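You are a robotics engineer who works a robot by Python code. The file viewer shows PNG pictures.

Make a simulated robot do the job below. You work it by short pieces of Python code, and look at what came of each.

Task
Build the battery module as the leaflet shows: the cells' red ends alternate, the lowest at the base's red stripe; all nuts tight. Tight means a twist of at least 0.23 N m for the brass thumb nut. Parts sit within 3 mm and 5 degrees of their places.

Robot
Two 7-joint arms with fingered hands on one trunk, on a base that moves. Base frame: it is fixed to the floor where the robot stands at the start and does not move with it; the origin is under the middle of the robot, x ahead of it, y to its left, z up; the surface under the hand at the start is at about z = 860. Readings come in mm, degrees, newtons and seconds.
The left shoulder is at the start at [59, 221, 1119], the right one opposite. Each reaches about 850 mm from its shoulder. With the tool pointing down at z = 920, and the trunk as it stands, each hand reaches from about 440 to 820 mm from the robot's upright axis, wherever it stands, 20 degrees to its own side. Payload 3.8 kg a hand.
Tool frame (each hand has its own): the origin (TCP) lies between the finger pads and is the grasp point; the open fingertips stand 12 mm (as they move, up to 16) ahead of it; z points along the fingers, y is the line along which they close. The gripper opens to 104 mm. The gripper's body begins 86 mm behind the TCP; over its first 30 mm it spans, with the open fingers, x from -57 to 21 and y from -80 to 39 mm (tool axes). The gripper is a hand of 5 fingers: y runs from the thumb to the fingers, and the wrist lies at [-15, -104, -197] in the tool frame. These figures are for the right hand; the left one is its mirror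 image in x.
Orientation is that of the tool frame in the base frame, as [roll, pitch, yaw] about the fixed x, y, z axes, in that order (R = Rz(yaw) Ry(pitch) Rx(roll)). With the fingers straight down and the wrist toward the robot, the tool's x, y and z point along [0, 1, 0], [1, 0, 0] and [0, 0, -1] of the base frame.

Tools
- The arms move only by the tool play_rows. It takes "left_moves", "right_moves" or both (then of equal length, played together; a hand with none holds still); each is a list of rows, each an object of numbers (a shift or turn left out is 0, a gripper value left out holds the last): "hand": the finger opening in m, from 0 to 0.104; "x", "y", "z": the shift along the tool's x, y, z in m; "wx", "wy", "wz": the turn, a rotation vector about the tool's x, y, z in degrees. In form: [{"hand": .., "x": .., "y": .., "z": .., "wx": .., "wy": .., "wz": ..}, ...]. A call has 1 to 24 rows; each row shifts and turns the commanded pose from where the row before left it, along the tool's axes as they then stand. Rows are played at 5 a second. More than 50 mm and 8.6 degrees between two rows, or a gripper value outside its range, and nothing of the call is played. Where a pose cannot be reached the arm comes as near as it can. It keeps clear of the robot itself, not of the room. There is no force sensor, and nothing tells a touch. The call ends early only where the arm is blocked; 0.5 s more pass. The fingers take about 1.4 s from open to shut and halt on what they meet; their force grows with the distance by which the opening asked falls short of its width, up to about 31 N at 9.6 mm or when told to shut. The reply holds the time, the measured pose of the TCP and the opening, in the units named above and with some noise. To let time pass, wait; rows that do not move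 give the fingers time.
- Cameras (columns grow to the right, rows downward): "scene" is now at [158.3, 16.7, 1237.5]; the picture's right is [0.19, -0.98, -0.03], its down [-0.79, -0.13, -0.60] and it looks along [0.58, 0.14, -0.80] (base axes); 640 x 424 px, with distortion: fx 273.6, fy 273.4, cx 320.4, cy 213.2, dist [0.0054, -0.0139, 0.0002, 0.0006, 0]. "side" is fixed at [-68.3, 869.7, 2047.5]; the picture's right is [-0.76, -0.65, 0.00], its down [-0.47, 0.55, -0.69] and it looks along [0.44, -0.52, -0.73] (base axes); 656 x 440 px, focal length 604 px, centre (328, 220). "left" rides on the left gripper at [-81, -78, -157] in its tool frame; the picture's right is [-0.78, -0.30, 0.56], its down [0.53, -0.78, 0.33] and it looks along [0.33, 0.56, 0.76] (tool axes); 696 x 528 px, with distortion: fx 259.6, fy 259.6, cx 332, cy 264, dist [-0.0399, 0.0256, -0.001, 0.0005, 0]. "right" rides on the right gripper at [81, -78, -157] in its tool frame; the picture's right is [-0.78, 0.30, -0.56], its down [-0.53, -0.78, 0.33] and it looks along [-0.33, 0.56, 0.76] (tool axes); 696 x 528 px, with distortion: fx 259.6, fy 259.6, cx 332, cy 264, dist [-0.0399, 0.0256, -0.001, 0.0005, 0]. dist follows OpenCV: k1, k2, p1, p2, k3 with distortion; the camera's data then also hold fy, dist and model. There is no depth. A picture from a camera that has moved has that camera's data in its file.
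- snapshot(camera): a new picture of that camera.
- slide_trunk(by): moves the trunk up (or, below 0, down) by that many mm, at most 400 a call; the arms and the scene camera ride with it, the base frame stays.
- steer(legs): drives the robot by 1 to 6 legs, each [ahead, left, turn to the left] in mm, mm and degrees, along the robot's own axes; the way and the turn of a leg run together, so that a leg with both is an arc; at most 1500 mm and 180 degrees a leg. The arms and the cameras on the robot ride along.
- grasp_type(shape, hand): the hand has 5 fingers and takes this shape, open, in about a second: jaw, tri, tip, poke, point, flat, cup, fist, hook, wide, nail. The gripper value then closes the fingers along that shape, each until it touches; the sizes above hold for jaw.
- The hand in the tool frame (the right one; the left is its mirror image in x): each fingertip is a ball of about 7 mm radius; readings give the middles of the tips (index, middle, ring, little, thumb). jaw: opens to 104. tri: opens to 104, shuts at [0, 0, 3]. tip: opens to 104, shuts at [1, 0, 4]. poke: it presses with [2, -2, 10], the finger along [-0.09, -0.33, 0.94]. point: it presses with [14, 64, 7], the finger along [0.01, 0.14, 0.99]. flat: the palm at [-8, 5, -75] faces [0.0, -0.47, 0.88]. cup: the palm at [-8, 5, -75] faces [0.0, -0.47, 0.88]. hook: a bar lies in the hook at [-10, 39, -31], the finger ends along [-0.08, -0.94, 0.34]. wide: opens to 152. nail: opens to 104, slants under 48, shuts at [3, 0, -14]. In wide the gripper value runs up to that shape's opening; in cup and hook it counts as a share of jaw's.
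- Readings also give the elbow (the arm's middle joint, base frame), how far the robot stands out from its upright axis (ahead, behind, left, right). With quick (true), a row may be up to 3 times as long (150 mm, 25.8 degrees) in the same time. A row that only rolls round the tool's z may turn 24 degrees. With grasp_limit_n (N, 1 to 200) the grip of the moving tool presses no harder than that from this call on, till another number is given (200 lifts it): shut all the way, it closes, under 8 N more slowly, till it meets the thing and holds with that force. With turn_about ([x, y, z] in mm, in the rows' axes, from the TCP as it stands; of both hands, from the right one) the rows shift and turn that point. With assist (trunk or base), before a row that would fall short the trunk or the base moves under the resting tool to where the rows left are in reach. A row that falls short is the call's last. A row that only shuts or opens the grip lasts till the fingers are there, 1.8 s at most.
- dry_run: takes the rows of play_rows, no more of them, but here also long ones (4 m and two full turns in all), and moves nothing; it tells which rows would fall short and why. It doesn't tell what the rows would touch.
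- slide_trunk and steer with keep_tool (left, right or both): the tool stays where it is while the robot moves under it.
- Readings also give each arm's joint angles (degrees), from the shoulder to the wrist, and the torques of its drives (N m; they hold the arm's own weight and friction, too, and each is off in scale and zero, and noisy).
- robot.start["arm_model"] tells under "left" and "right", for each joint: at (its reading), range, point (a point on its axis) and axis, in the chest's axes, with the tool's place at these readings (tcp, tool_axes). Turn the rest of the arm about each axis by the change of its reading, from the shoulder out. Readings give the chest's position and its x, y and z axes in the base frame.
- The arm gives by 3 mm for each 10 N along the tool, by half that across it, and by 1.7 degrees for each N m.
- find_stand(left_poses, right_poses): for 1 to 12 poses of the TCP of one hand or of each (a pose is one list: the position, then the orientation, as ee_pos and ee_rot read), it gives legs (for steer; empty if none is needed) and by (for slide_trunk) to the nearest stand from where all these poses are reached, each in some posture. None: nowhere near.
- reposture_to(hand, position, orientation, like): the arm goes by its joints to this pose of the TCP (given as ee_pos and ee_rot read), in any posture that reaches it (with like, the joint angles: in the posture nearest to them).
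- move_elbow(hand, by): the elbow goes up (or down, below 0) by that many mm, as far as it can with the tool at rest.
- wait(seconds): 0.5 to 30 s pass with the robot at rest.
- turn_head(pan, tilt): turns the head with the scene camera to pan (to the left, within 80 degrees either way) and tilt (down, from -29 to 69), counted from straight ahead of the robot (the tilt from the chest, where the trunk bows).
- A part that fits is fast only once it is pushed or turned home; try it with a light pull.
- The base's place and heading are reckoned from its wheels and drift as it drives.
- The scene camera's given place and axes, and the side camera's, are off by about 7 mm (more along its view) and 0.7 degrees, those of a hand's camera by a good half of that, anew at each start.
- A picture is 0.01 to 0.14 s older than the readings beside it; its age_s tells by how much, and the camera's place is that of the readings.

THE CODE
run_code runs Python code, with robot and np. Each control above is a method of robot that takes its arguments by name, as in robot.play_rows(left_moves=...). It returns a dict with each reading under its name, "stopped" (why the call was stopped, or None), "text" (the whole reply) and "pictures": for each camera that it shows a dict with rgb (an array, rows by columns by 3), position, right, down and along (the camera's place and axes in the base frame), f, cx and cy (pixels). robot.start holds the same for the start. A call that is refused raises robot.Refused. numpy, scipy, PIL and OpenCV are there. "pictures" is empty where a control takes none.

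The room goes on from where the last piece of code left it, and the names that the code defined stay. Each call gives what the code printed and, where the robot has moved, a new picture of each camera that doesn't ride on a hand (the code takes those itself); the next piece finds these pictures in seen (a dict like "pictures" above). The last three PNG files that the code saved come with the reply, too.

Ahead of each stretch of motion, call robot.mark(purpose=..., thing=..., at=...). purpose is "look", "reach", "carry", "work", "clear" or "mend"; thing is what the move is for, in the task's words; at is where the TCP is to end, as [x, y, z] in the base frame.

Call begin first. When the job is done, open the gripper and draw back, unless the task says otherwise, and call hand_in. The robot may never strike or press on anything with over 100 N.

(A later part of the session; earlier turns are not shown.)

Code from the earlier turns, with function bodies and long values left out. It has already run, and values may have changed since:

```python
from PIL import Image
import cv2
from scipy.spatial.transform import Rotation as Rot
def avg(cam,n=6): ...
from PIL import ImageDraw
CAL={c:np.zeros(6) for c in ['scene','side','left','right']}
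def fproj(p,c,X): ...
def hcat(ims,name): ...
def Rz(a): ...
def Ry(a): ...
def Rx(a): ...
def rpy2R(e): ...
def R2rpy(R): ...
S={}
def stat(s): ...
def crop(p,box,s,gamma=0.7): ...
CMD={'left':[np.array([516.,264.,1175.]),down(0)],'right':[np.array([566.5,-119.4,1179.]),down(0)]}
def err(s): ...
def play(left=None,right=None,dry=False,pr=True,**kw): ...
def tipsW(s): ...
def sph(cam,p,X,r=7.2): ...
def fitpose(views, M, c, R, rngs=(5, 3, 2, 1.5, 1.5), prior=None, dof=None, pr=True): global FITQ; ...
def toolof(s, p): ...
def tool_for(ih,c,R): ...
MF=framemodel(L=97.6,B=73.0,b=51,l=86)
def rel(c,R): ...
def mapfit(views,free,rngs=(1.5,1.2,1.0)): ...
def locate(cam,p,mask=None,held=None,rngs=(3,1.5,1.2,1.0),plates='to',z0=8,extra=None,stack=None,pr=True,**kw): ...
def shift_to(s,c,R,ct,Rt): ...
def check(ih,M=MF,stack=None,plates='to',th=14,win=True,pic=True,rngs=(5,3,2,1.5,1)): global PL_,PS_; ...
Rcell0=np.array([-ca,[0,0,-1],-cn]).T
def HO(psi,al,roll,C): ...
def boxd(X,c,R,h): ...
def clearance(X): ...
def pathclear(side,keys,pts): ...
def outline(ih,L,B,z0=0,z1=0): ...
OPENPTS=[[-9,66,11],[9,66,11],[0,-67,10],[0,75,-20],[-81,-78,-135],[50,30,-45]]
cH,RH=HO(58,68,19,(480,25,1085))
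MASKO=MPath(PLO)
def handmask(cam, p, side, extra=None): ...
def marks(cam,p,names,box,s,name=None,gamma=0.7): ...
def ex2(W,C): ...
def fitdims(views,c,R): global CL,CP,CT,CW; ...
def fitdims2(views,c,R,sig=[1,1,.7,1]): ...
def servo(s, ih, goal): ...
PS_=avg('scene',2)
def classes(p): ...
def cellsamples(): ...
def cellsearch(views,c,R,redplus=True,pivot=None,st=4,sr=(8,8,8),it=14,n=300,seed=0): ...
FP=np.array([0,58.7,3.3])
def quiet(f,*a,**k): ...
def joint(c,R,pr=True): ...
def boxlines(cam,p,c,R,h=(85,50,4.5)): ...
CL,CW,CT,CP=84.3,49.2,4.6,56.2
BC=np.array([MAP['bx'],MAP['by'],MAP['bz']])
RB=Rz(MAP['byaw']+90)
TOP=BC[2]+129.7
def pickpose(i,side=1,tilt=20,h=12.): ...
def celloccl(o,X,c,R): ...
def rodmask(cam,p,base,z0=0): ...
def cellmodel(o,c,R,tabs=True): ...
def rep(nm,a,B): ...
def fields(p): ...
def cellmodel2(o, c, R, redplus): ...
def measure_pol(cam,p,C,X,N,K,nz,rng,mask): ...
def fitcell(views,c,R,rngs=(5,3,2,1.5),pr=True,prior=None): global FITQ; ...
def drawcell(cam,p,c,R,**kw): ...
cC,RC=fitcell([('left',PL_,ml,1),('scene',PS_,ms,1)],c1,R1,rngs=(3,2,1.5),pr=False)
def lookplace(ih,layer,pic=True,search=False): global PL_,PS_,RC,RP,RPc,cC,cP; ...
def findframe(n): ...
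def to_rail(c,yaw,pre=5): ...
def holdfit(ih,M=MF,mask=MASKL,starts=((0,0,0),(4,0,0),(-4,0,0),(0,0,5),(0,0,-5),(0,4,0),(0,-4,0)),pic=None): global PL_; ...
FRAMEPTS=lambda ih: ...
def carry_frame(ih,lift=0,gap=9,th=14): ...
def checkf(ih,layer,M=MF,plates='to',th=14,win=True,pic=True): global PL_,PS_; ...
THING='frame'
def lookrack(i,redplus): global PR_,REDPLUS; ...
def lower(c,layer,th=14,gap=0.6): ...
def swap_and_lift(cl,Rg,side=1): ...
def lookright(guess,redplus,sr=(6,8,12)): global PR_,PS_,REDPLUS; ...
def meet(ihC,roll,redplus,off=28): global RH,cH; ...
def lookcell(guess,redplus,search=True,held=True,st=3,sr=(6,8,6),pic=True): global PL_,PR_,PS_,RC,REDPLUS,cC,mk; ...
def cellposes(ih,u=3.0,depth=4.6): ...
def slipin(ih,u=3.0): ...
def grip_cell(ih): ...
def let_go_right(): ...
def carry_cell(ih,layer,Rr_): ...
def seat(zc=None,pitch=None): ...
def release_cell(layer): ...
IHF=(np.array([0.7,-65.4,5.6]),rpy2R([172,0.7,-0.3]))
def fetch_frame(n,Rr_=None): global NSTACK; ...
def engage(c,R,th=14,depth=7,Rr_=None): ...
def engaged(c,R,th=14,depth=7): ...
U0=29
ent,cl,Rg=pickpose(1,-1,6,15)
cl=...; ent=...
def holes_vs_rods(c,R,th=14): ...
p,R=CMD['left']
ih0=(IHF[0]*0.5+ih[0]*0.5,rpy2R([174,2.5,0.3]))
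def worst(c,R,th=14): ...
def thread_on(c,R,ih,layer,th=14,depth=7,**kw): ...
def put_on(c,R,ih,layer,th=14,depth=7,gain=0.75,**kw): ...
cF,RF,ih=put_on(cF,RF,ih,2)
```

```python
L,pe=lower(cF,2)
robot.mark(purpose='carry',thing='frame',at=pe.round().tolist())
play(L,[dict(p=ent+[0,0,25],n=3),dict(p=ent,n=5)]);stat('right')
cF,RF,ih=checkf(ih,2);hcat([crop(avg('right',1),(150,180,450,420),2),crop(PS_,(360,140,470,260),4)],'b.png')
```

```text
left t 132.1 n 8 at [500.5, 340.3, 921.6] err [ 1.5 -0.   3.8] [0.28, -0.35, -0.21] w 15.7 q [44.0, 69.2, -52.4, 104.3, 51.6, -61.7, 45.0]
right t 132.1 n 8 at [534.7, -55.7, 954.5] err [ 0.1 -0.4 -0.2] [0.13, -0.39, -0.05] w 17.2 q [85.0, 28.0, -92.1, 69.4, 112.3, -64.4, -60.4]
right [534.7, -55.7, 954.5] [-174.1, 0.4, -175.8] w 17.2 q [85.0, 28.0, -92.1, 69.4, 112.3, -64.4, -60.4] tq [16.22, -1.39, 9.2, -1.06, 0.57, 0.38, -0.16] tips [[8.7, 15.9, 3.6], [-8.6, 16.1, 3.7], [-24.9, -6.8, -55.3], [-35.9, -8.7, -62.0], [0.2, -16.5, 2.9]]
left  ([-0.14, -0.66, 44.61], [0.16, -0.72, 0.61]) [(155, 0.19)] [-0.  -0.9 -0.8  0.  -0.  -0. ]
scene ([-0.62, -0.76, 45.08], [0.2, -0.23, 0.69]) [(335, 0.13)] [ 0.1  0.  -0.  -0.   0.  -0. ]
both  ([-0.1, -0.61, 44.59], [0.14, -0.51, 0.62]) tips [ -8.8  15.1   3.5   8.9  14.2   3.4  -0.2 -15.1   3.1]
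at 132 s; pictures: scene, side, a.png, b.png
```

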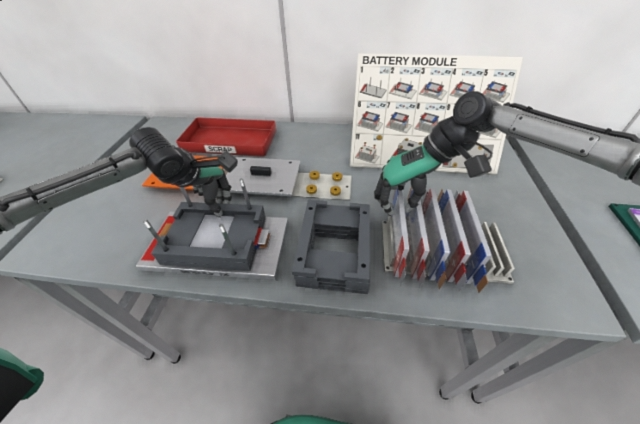

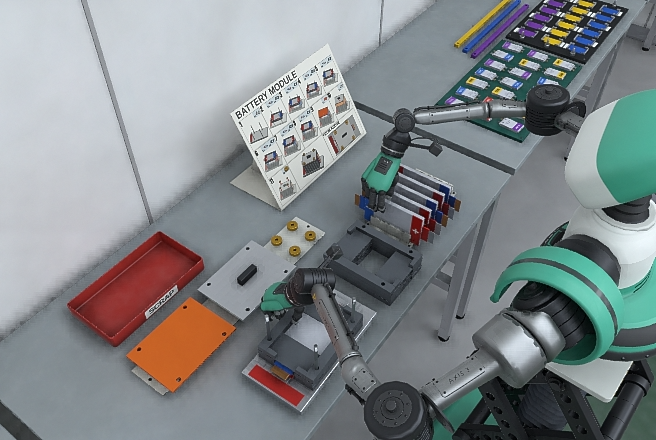

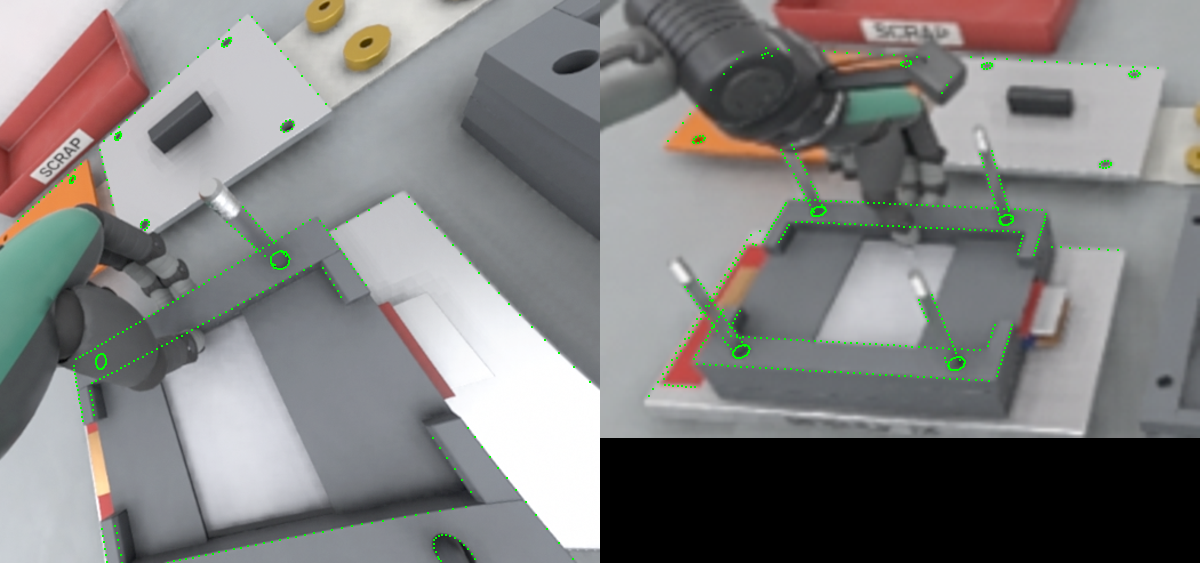

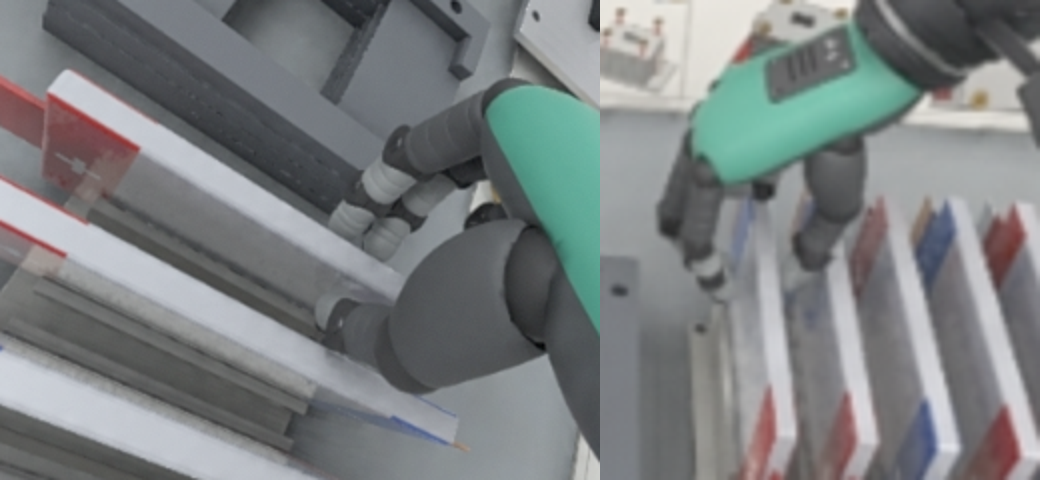

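```python
def swap_and_lift(cl,Rg,side=1,back=6):
    pl=CMD['left'][0]+[0,0,max(0,err('left')[0][2]-1)]
    robot.mark(purpose='reach',thing='cell',at=cl.round().tolist())
    play([dict(h=0.036,n=1,p=pl)],[dict(p=cl,h=0.0,n=1)],grasp_limit_n=15,pr=False)
    play(right=[dict(n=1)],pr=False)
    print('pinch',S['right_gripper_width'],np.array(S['right_fingertips'])[[0,1,4]].ravel(),err('right'));assert 5<S['right_gripper_width']<12
    top=cl+[-8,0,145]
    robot.mark(purpose='carry',thing='cell',at=top.round().tolist())
    play([dict(p=pl+[0,0,14],n=2),dict(p=[pl[0],pl[1],TOP+30],h=0.07,v=20)],[dict(p=cl+[0,0,4],n=1),dict(p=cl+[0,0,45],n=3),dict(p=top,R=Rg@Rx(side*back),n=5)])
def topframe(layer,z=None):
    pl=avg('left',2);ps=avg('scene',2);st=14.3*layer;ms=handmask('scene',ps,'left')
    for cam,p,m in(('left',pl,MASKO),('scene',ps,ms)): locate(cam,p,m,stack=st,z0=st+8,pr=False)
    c,R=fitpose([('left',pl,rodmask('left',pl,MASKO,st),1),('scene',ps,ms,1)],MF,BC+[0,0,z or st],RB,rngs=(3,2,1.5,1),pr=False);print('top frame',rel(c,R),FITQ);return c,R
swap_and_lift(cl,Rg,-1,3);NSTACK=4;NLAYER=3
topframe(3)
Rq=Rcell0@Rz(20);cq=CMD['right'][0]-Rq@[-U0,-33,0]-[0,0,3.5]
ihC=lookright((cq,Rq),True)
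```

```text
pinch 6.1 [  8.8   9.2   4.3  -8.7   9.4   4.3  -0.4 -11.1   3.2] (array([-0.4, -1.1, -0.1]), array([ 0.1, -0.4, -0. ]))
left t 136.8 n 9 at [500.5, 342.5, 1038.8] err [1.5 2.2 0.4] [0.15, -0.17, -0.11] w 70.2 q [55.4, 71.8, -47.0, 108.5, 62.1, -76.1, 40.8]
right t 136.8 n 9 at [527.7, -57.7, 1101.8] err [ 1.  -0.6  1.7] [0.1, 0.01, -0.15] w 5.5 q [97.3, 31.5, -87.0, 73.6, 119.2, -75.1, -54.0]
top frame ([-1.13, 0.12, 43.53], [0.06, 0.01, -0.03]) [(258, 0.17), (357, 0.14)]
search score 1.432 [-0.1 -0.5 -1.8  3.6 -2.  -4.3]
fit [(103, 0.24), (79, 0.32)] c [508.75, -60.82, 1049.96] rpy [-86.22, 16.2, -174.99]
rot [ 3.7 -0.2 16.2] tips in cell [-23.2 -42.9  -7.8 -40.  -38.   -8.  -32.3 -41.1  12.5] tips [  8.8   9.2   4.3  -8.7   9.4   4.3  -0.4 -11.1   3.2]
at 137 s; pictures: scene, side, a.png
```

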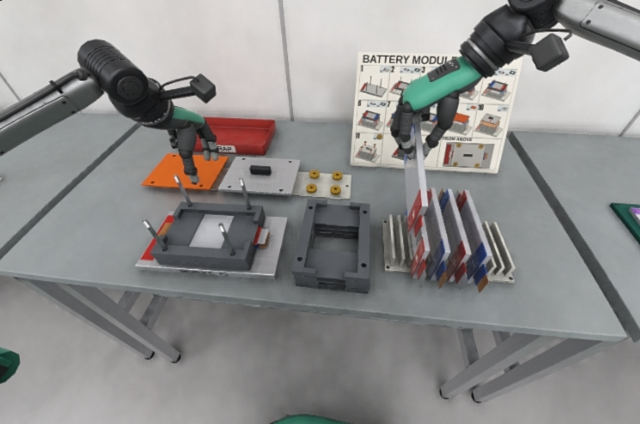

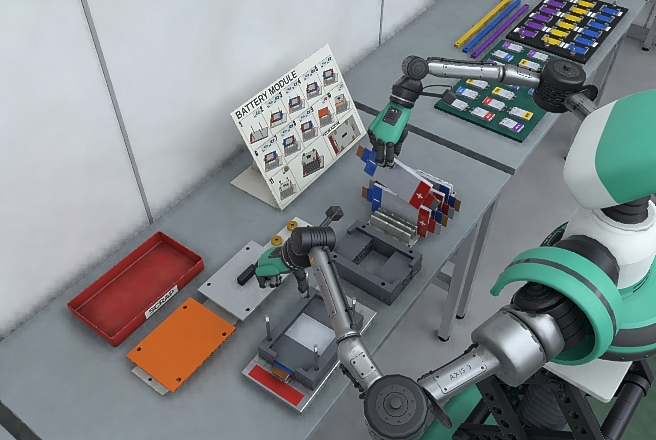

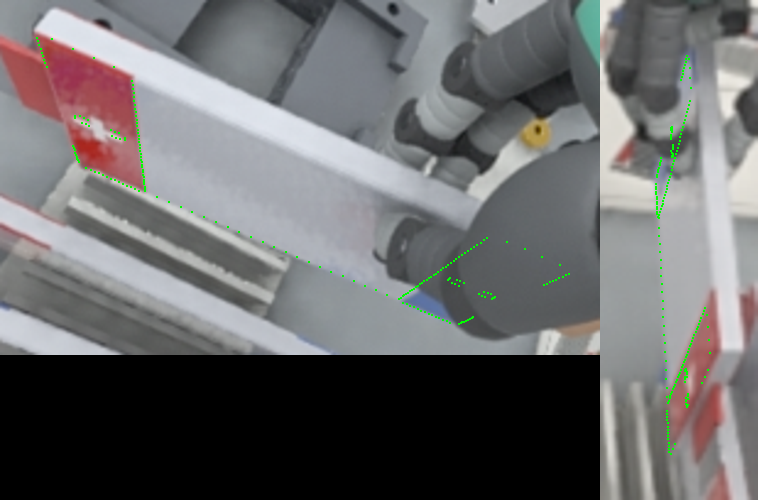

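```python
LH=14.5;U1=-2.
def pinned(ih,h): return np.array([0,-0.7,3.3])-ih[1]@[-U0-0.5,-49.3+h,0],ih[1]
def meet(ihC,roll,off=28):
    global cH,RH
    cH,RH=HO(58,70,roll,(480,25,1080));rp,rR=tool_for(ihC,cH,RH)
    lp=cH+RH@[U1,1,-off];pl=CMD['left'][0];pr0=CMD['right'][0]
    L=[dict(p=lp-RH@[0,0,25],R=RH,via=pl+[0,-60,100],h=0.104,n=15),dict(p=lp,n=3)];Rr_=[dict(p=rp,R=rR,via=(pr0+rp)/2+[5,-15,25],n=14)]
    pathclear('left',L,OPENPTS);pathclear('right',Rr_,outline(ihC,100,50))
    robot.mark(purpose='carry',thing='cell',at=rp.round().tolist())
    play(L,Rr_)
meet(pinned(ihC,16),19)
ihL=lookcell((cH,RH),True)
```

```text
left {'rods': (59, 6), 'stack': (104, 17), 'rack': (109, 17), 'module': (119, 0)}
right {'rods': (171, 13), 'stack': (76, 3), 'rack': (14, 0), 'module': (168, 13)}
left t 141.0 n 18 at [495.3, 45.1, 1088.6] err [-0.6 -1.1 -0.7] [0.11, 0.06, -0.27] w 97.9 q [63.3, 30.1, -43.8, 80.7, 91.2, -96.8, 88.2]
right t 141.0 n 18 at [486.3, 4.1, 1121.6] err [-0.3  0.4 -0.3] [-0.0, 0.06, -0.03] w 4.1 q [100.6, 49.7, -94.5, 114.3, 81.1, -32.6, 13.3]
search score 1.17 [ 0.9  0.6  0.4  4.4 -6.9  3.9]
cell in hand [(124, 0.21)] [ 0.9  1.1 33.2] [ 4.4 -6.7  3.7]
left tips in cell [-10.1  54.5 -33.5   8.6  54.8 -34.4  -8.2 -63.6 -27.3]
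right tips in cell [-21.6 -37.  -10.8 -38.2 -32.4 -10.  -28.3 -33.1  10.1] in tool [  8.8   9.2   4.3  -8.4   9.9   3.   -0.4 -11.1   3.2]
right cam says [(103, 0.15)] [ 2.3  8.5 -1.2] [0.5 0.6 0.5]
at 141 s; pictures: scene, side, a.png
```

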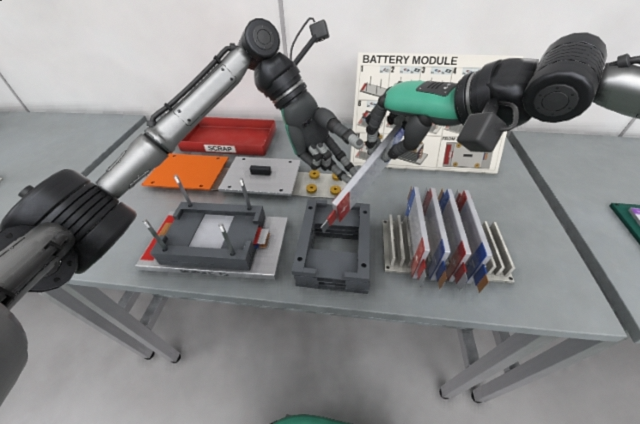

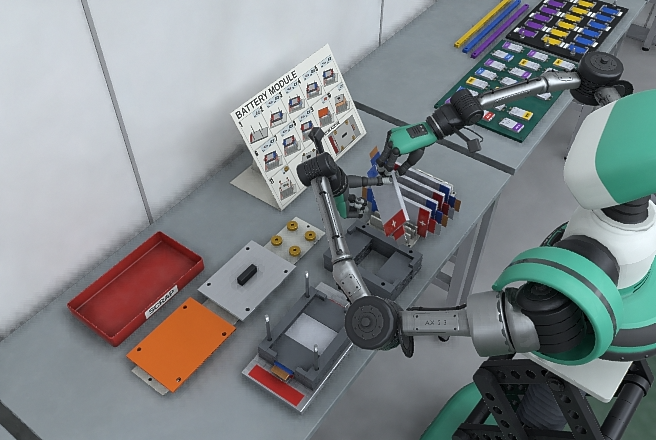

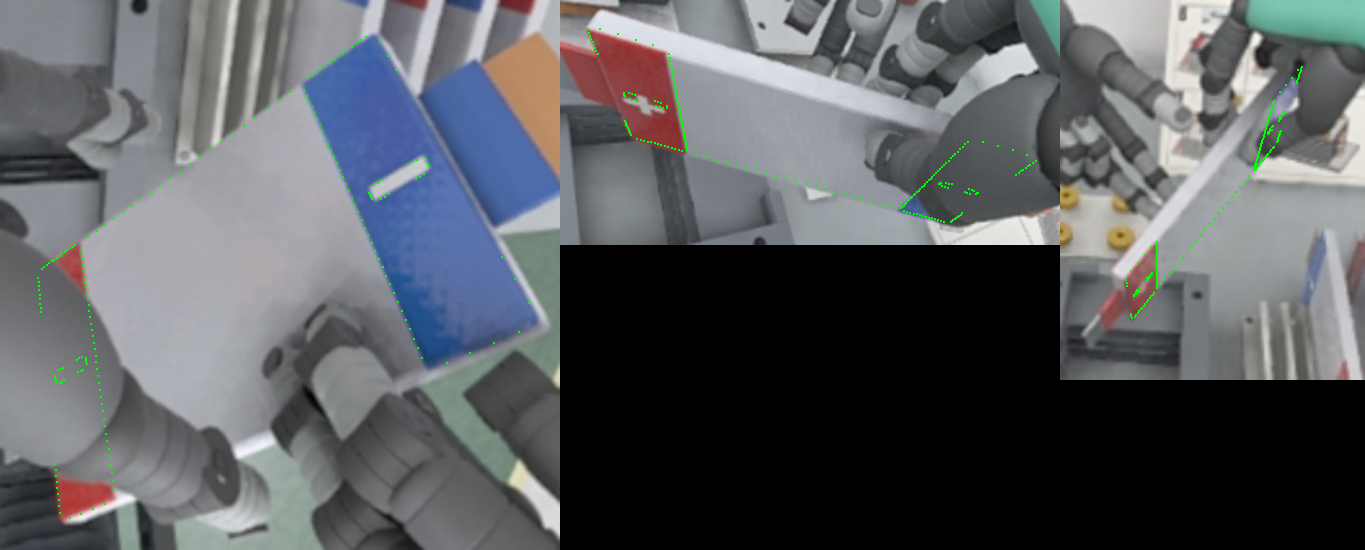

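```python
import inspect
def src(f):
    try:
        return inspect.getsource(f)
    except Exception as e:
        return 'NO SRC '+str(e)
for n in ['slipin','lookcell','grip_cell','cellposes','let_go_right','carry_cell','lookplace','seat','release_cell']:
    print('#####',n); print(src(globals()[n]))
```

```text
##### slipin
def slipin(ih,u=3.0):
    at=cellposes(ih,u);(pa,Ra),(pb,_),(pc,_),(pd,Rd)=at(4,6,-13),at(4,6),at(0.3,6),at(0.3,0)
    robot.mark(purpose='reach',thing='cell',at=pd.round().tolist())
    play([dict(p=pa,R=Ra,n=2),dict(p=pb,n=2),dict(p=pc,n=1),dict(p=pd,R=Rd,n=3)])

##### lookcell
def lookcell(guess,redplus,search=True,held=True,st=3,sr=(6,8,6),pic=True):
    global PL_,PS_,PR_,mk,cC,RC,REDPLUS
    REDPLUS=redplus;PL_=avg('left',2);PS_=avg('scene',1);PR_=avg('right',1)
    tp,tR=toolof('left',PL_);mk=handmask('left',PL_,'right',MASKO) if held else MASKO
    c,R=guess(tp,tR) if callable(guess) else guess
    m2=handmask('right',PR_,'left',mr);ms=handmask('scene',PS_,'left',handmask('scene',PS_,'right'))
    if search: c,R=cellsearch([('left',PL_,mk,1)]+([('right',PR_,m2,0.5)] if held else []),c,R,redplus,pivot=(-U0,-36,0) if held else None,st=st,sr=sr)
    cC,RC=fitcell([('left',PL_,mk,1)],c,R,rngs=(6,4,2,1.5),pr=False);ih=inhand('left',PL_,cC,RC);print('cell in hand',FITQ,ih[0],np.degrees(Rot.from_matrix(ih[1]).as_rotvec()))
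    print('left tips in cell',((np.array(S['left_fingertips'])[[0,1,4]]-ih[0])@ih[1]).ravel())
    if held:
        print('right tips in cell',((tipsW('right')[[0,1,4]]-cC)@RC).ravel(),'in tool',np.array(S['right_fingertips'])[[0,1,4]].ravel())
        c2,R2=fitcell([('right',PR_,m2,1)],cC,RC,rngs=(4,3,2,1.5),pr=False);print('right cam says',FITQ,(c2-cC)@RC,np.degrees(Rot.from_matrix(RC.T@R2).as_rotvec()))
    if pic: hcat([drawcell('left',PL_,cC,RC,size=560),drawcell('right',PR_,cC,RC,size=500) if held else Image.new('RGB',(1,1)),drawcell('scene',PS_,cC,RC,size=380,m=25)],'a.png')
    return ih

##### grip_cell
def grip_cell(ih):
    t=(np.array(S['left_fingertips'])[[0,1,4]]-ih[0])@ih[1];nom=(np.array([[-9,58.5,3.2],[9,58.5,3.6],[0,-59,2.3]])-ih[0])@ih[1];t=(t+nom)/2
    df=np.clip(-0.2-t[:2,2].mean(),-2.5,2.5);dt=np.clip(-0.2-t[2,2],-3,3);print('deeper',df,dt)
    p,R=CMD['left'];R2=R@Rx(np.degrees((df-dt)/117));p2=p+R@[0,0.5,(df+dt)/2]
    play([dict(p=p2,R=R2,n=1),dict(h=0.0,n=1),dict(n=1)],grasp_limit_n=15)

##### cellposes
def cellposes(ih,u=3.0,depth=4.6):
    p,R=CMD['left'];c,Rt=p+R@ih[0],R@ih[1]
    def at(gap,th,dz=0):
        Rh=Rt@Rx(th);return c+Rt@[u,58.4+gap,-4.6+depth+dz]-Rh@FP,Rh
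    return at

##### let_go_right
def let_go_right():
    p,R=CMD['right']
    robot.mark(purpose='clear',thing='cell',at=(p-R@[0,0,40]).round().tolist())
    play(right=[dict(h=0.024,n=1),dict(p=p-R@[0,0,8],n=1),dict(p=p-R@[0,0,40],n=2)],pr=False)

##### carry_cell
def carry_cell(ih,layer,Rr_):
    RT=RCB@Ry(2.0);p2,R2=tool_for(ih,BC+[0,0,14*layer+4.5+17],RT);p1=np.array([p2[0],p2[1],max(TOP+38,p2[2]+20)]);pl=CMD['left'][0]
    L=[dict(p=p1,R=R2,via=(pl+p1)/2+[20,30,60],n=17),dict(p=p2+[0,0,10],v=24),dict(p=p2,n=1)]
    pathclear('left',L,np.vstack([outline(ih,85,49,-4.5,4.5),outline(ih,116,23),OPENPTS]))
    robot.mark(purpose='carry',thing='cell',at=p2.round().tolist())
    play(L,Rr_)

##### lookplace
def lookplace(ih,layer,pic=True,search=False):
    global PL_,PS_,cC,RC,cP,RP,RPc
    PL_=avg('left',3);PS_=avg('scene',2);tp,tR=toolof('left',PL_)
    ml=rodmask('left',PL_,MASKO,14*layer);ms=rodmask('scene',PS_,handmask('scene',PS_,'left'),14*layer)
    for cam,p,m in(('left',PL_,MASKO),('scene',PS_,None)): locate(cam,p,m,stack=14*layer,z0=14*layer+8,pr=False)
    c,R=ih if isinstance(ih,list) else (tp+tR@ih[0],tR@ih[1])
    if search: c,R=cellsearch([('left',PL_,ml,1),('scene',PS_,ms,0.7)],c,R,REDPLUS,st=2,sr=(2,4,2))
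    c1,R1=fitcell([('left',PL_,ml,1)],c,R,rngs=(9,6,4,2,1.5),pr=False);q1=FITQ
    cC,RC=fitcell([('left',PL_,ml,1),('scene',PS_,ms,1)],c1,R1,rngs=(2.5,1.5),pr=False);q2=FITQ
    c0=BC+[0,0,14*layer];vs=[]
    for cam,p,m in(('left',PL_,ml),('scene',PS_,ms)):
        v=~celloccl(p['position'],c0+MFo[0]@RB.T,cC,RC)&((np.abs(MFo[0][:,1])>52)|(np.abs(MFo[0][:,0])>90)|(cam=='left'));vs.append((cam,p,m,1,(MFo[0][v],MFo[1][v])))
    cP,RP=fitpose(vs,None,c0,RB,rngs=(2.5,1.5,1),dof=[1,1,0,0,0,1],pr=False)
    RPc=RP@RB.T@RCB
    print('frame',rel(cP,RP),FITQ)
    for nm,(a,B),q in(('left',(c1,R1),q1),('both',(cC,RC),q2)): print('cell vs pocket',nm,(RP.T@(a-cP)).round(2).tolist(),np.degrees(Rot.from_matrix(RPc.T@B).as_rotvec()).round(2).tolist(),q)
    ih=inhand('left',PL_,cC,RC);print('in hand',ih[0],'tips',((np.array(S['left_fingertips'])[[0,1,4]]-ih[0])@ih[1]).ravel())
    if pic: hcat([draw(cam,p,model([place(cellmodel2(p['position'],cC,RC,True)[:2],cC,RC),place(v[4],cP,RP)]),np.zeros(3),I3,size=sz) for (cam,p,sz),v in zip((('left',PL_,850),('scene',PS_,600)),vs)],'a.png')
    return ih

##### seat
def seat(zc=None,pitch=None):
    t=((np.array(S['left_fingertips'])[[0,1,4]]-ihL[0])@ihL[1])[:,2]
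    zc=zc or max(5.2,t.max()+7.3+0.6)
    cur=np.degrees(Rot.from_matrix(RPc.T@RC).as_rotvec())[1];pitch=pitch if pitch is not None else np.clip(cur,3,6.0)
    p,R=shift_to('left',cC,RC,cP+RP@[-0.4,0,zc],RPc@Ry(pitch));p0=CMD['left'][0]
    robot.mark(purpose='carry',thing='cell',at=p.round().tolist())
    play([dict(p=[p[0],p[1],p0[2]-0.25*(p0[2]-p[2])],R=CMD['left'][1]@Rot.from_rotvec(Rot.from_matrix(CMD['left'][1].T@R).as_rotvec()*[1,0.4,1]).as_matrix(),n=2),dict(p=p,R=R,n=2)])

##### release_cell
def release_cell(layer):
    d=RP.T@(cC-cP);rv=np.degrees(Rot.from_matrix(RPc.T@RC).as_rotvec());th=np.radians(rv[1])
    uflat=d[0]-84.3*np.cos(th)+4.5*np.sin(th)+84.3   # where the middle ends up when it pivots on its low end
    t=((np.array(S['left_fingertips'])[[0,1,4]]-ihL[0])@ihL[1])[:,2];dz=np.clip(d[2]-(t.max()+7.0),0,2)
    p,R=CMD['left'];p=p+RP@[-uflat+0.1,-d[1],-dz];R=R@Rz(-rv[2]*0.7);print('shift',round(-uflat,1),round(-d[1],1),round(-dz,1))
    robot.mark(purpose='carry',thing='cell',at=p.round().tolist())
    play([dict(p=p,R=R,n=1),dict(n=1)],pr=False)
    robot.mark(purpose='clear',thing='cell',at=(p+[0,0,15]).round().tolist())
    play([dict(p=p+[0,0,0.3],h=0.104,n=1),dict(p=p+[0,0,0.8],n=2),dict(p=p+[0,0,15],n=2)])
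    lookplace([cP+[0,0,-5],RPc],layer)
at 141 s; pictures: none, as the robot has not moved
```

```python
import linecache
_k=[0]
def redef(s):
    _k[0]+=1;fn=f'<redef{_k[0]}>';linecache.cache[fn]=(len(s),None,s.splitlines(True),fn);exec(compile(s,fn,'exec'),globals())
LH=14.5
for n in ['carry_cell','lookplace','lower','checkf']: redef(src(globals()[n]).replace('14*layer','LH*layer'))
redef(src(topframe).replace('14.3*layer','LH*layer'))
NDEEP=1.0
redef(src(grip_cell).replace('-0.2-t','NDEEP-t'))
def cellposes(ih,u=-1.0,depth=5.8,pitch=3.0):
    p,R=CMD['left'];c,Rt=p+R@ih[0],R@ih[1]
    def at(gap,th,dz=0):
        Rh=Rt@Ry(pitch)@Rx(th);return c+Rt@[u,58.4+gap,-4.6+depth+dz]-Rh@FP,Rh
    return at
stat('left');stat('right')
slipin(ihL,u=-1.0)
ihL=lookcell((cC,RC),True,search=False)
```

```text
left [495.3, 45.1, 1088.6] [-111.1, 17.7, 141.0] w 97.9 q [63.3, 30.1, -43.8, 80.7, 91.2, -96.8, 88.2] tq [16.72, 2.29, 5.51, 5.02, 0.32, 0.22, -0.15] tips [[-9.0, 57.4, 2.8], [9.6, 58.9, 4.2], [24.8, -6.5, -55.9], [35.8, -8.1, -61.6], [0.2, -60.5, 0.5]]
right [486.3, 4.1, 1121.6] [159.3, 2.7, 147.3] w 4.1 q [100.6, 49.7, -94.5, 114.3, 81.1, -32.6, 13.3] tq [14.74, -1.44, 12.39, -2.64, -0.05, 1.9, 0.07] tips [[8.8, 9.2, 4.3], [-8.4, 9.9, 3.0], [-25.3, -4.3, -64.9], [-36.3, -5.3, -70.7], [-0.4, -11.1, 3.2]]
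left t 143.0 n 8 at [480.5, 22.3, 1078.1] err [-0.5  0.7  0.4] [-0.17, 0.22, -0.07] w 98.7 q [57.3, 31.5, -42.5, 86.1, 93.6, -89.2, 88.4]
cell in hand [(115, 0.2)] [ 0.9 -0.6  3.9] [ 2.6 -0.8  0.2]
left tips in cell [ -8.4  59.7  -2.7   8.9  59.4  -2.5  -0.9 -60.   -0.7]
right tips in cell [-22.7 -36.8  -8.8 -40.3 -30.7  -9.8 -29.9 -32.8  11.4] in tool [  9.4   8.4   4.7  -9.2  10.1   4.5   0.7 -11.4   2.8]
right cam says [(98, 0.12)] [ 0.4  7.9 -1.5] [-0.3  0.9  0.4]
at 143 s; pictures: scene, side, a.png
```

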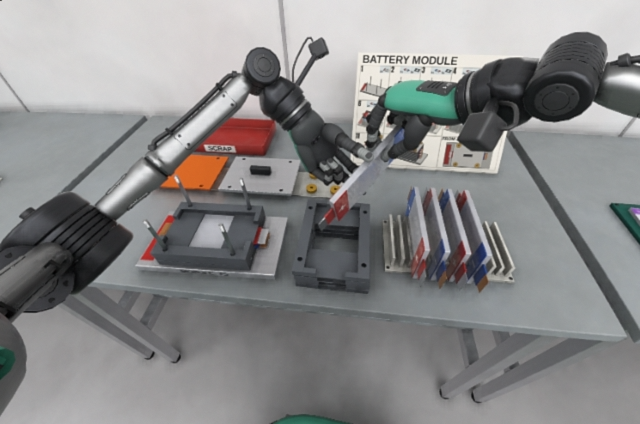

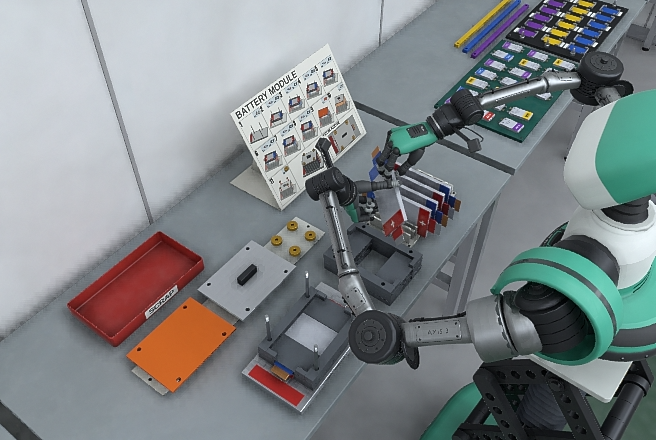

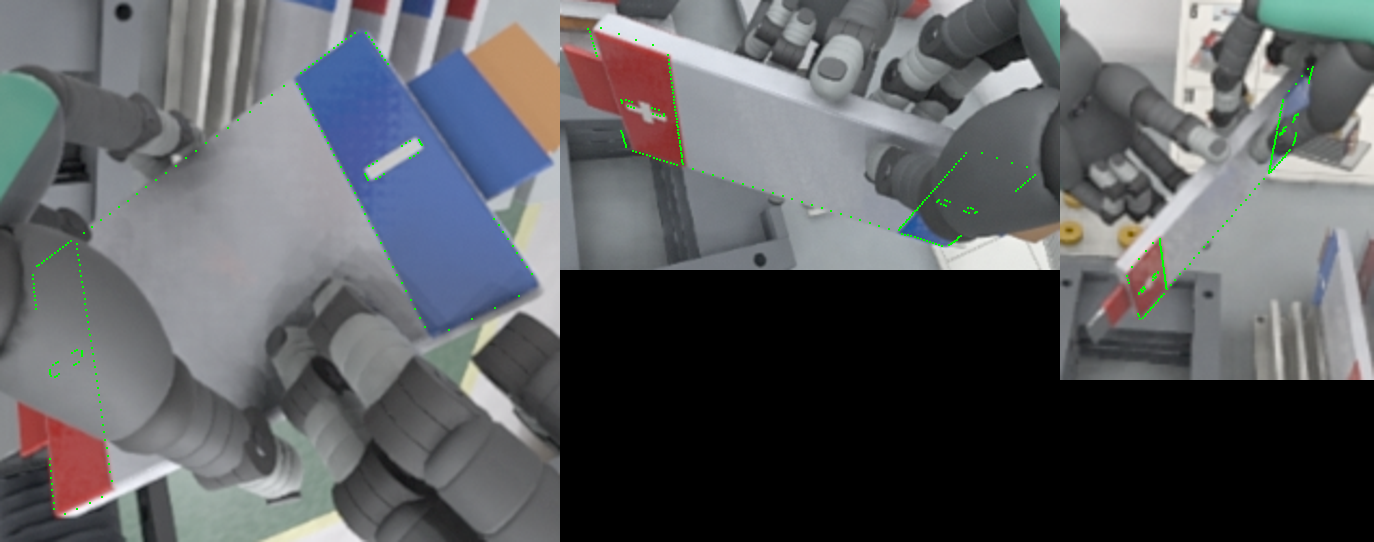

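```python
grip_cell(ihL)
ihL=lookcell((cC,RC),True,search=False)
```

```text
deeper 2.5 0.8601154738130735
left t 144.5 n 3 at [481.1, 22.2, 1077.5] err [0.7 2.  0.7] [0.31, -0.38, -0.17] w 95.8 q [57.3, 31.3, -42.6, 85.7, 93.8, -89.4, 87.9]
cell in hand [(114, 0.18)] [ 0.9 -0.6  4.3] [ 4.1 -0.6  0.3]
left tips in cell [ -9.6  57.2  -4.9   8.7  57.7  -4.6  -0.7 -53.2   3.1]
right tips in cell [-22.  -37.2  -7.5 -39.6 -31.1  -9.  -29.4 -32.7  12.4] in tool [  9.4   8.4   4.7  -9.2  10.1   4.5   0.7 -11.4   2.8]
right cam says [(113, 0.16)] [ 1.5  8.8 -1.6] [-0.5  0.6  0.6]
at 144 s; pictures: scene, side, a.png
```

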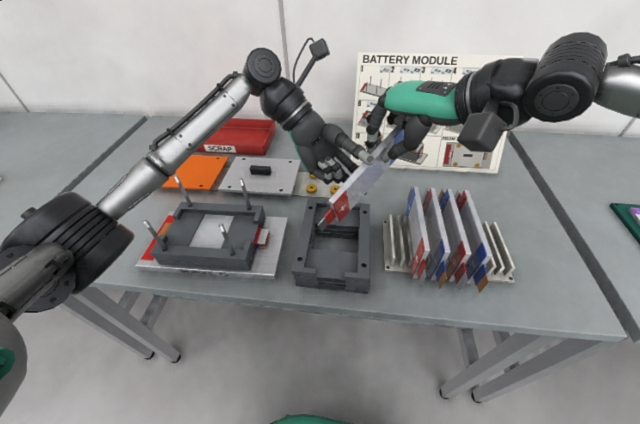

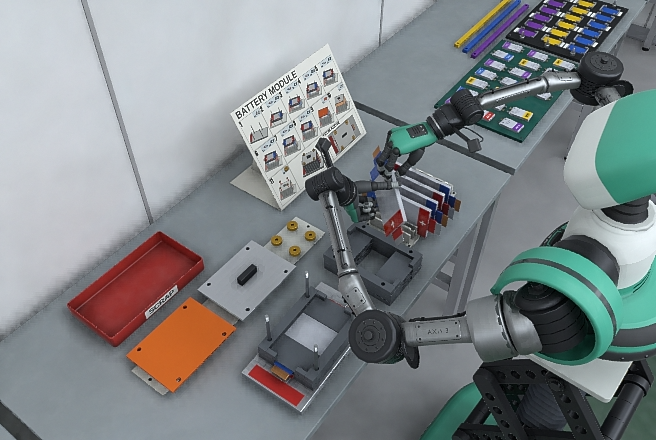

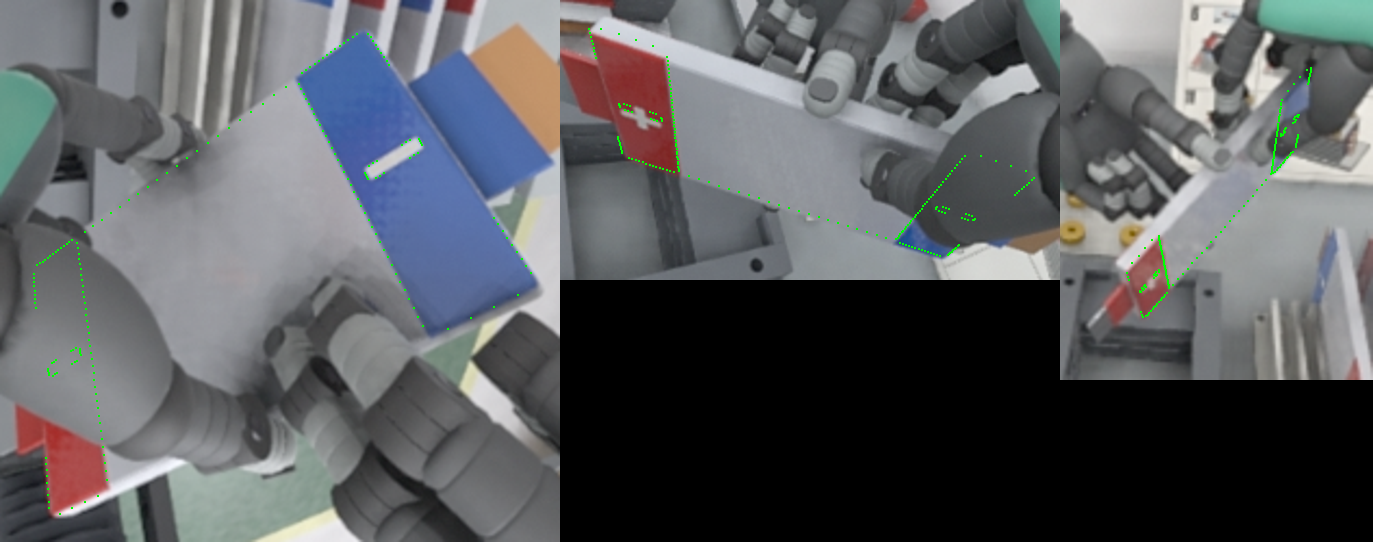

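```python
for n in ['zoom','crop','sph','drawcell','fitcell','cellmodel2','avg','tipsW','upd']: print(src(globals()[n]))
stat('left');stat('right')
```

```text
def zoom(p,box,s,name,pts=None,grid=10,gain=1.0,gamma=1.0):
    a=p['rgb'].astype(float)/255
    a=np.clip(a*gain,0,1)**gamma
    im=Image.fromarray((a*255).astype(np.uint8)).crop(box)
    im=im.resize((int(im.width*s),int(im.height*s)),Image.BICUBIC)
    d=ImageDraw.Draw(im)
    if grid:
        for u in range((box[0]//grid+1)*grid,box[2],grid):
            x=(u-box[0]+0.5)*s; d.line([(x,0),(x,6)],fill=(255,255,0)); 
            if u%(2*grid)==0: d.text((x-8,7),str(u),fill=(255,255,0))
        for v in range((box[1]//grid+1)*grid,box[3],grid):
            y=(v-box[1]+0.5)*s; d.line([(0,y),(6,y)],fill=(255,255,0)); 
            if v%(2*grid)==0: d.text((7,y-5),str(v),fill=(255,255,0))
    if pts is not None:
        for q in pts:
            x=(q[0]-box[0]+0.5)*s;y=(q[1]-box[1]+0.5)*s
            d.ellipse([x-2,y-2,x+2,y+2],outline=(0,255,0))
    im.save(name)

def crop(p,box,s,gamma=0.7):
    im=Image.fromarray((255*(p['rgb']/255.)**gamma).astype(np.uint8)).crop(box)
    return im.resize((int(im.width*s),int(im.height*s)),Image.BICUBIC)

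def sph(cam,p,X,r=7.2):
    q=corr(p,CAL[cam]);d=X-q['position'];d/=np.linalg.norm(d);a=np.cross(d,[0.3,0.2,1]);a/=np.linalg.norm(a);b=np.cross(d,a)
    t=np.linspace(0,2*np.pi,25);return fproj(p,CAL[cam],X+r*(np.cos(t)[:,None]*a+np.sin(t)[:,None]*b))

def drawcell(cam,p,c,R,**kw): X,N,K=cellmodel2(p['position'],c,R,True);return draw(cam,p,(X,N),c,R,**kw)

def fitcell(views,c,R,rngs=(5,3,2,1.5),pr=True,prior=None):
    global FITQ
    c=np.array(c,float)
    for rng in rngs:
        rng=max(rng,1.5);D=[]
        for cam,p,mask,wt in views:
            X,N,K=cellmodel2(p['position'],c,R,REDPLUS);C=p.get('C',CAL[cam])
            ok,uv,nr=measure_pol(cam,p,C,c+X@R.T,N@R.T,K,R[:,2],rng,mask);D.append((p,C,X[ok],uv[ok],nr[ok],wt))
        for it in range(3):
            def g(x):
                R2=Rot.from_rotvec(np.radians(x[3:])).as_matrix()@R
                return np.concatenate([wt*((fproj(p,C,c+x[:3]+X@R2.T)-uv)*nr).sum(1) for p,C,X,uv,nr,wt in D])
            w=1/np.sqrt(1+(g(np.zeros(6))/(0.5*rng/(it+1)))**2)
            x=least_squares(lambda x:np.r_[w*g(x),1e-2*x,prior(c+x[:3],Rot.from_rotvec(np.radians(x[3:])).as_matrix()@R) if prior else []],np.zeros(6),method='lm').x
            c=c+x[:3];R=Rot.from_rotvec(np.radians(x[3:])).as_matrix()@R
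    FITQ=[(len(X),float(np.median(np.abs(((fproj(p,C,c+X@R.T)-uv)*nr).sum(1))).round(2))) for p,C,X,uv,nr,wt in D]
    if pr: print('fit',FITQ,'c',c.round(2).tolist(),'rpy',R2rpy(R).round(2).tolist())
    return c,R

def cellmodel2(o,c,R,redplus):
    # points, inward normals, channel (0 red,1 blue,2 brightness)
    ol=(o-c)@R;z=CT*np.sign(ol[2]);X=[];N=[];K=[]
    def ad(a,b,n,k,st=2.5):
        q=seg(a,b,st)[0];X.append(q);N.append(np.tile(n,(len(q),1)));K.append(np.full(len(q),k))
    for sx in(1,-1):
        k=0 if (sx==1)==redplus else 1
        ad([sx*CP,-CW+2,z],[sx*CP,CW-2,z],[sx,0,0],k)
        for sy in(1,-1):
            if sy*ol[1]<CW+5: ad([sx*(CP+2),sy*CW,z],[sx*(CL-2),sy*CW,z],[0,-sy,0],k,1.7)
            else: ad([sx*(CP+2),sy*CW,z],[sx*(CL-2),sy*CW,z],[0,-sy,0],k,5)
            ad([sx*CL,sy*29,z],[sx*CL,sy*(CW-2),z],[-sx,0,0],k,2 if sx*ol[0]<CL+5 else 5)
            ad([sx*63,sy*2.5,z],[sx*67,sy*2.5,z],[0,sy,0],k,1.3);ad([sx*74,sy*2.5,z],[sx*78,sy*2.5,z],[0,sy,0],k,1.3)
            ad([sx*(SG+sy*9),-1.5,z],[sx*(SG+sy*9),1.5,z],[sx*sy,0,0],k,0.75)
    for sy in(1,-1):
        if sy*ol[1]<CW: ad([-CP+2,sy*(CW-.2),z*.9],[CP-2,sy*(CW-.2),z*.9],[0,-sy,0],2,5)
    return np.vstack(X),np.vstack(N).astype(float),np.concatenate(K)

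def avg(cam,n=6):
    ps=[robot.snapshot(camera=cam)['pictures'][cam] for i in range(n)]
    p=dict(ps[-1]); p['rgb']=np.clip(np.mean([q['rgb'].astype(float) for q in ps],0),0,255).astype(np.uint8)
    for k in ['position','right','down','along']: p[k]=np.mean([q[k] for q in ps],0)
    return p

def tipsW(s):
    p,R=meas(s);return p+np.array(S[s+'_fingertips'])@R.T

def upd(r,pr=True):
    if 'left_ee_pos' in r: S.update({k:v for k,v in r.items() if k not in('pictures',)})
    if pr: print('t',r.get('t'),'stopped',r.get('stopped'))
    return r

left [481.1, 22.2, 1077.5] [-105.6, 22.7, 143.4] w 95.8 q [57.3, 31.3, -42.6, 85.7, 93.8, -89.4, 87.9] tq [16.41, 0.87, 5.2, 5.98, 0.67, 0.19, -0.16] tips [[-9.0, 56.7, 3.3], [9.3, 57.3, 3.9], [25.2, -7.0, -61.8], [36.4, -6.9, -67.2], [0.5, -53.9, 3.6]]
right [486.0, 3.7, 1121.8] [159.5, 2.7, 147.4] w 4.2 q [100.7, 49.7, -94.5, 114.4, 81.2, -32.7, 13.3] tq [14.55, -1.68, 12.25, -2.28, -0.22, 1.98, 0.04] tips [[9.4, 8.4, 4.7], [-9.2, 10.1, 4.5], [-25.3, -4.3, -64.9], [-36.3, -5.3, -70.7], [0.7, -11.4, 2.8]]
at 144 s; pictures: none, as the robot has not moved
```

```python
PL_=avg('left',6);PS_=avg('scene',4);PR_=avg('right',6)
print(CT,CW,CL)
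def tipview(cam,p,X,s,half,side='left',c=None,R=None):
    uv=fproj(p,CAL[cam],np.array([X]))[0];box=(int(uv[0]-half),int(uv[1]-half),int(uv[0]+half),int(uv[1]+half))
    im=crop(p,box,s);im2=im.copy();d=ImageDraw.Draw(im2)
    def pl(q,col):
        for a in q: x,y=(a[0]-box[0]+.5)*s,(a[1]-box[1]+.5)*s;d.ellipse([x-1,y-1,x+1,y+1],fill=col)
    for t in tipsW(side)[[0,1,4]]: pl(sph(cam,p,t),(255,255,0))
    if c is not None:
        for z,col in((-CT,(0,255,0)),(CT,(255,0,255))):
            for y in(-CW,CW): pl(fproj(p,CAL[cam],c+np.array([[x,y,z] for x in np.arange(-84,85,3)])@R.T),col)
    return im,im2
T=tipsW('left')
a=tipview('left',PL_,T[:2].mean(0),7,32,c=cC,R=RC);b=tipview('left',PL_,T[4],5,45,c=cC,R=RC);c_=tipview('right',PR_,T[4],6,37,c=cC,R=RC)
im=Image.new('RGB',(1360,900))
for i,x in enumerate((a,b,c_)): im.paste(x[0],(i*452,0));im.paste(x[1],(i*452,450))
im.save('a.png')
```

```text
4.6 49.2 84.3
at 144 s; pictures: a.png
```

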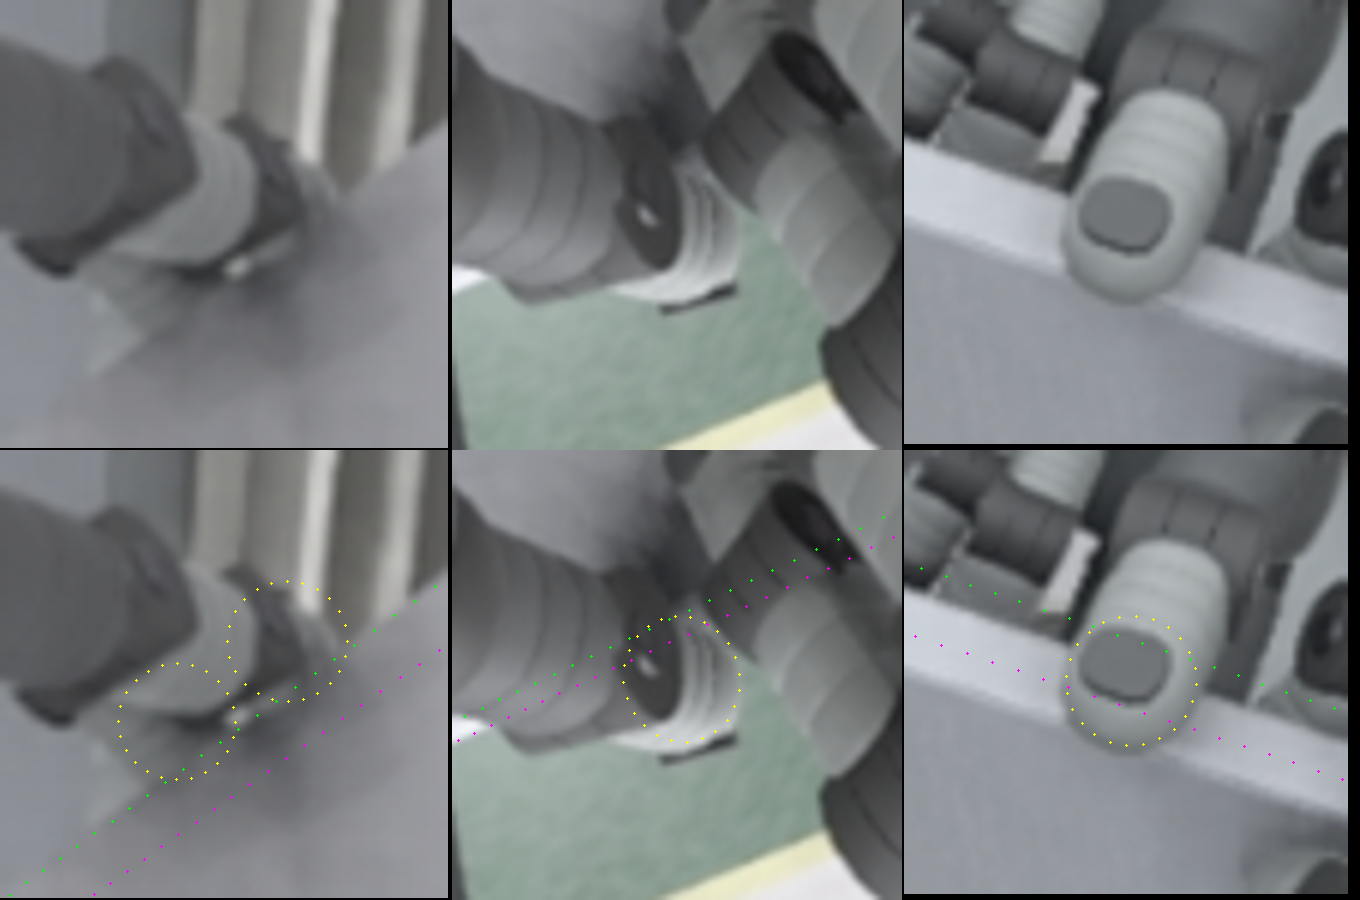

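```python
tp,tR=toolof('left',PL_)
def toolortho(p,cam,x0,yr,zr,s=6,gamma=0.6):
    tp,tR=toolof(cam,p)
    ys=np.arange(yr[0],yr[1],1/s);zs=np.arange(zr[0],zr[1],1/s);Y,Z=np.meshgrid(ys,zs)
    X=tp+np.c_[np.full(Y.size,x0),Y.ravel(),Z.ravel()]@tR.T
    uv=fproj(p,CAL[cam],X).astype(np.float32)
    im=cv2.remap(p['rgb'],uv[:,0].reshape(Y.shape),uv[:,1].reshape(Y.shape),cv2.INTER_CUBIC)
    im=Image.fromarray((255*(im/255.)**gamma).astype(np.uint8));d=ImageDraw.Draw(im)
    for y in range(int(np.ceil(yr[0]/10))*10,yr[1],10):
        for z in range(int(np.ceil(zr[0]/10))*10,zr[1],10):
            a,b=(y-yr[0])*s,(z-zr[0])*s;d.ellipse([a-1,b-1,a+1,b+1],fill=(255,255,0))
            if z==0 or y%50==0: d.text((a+2,b),f'{y},{z}',fill=(255,255,0))
    return im
import cv2
toolortho(PL_,'left',-11,(-90,100),(-100,30),6).save('a.png')
Image.fromarray(PL_['rgb']).resize((1392,1056),Image.BICUBIC).save('b.png')
```

```text
at 144 s; pictures: a.png, b.png
```

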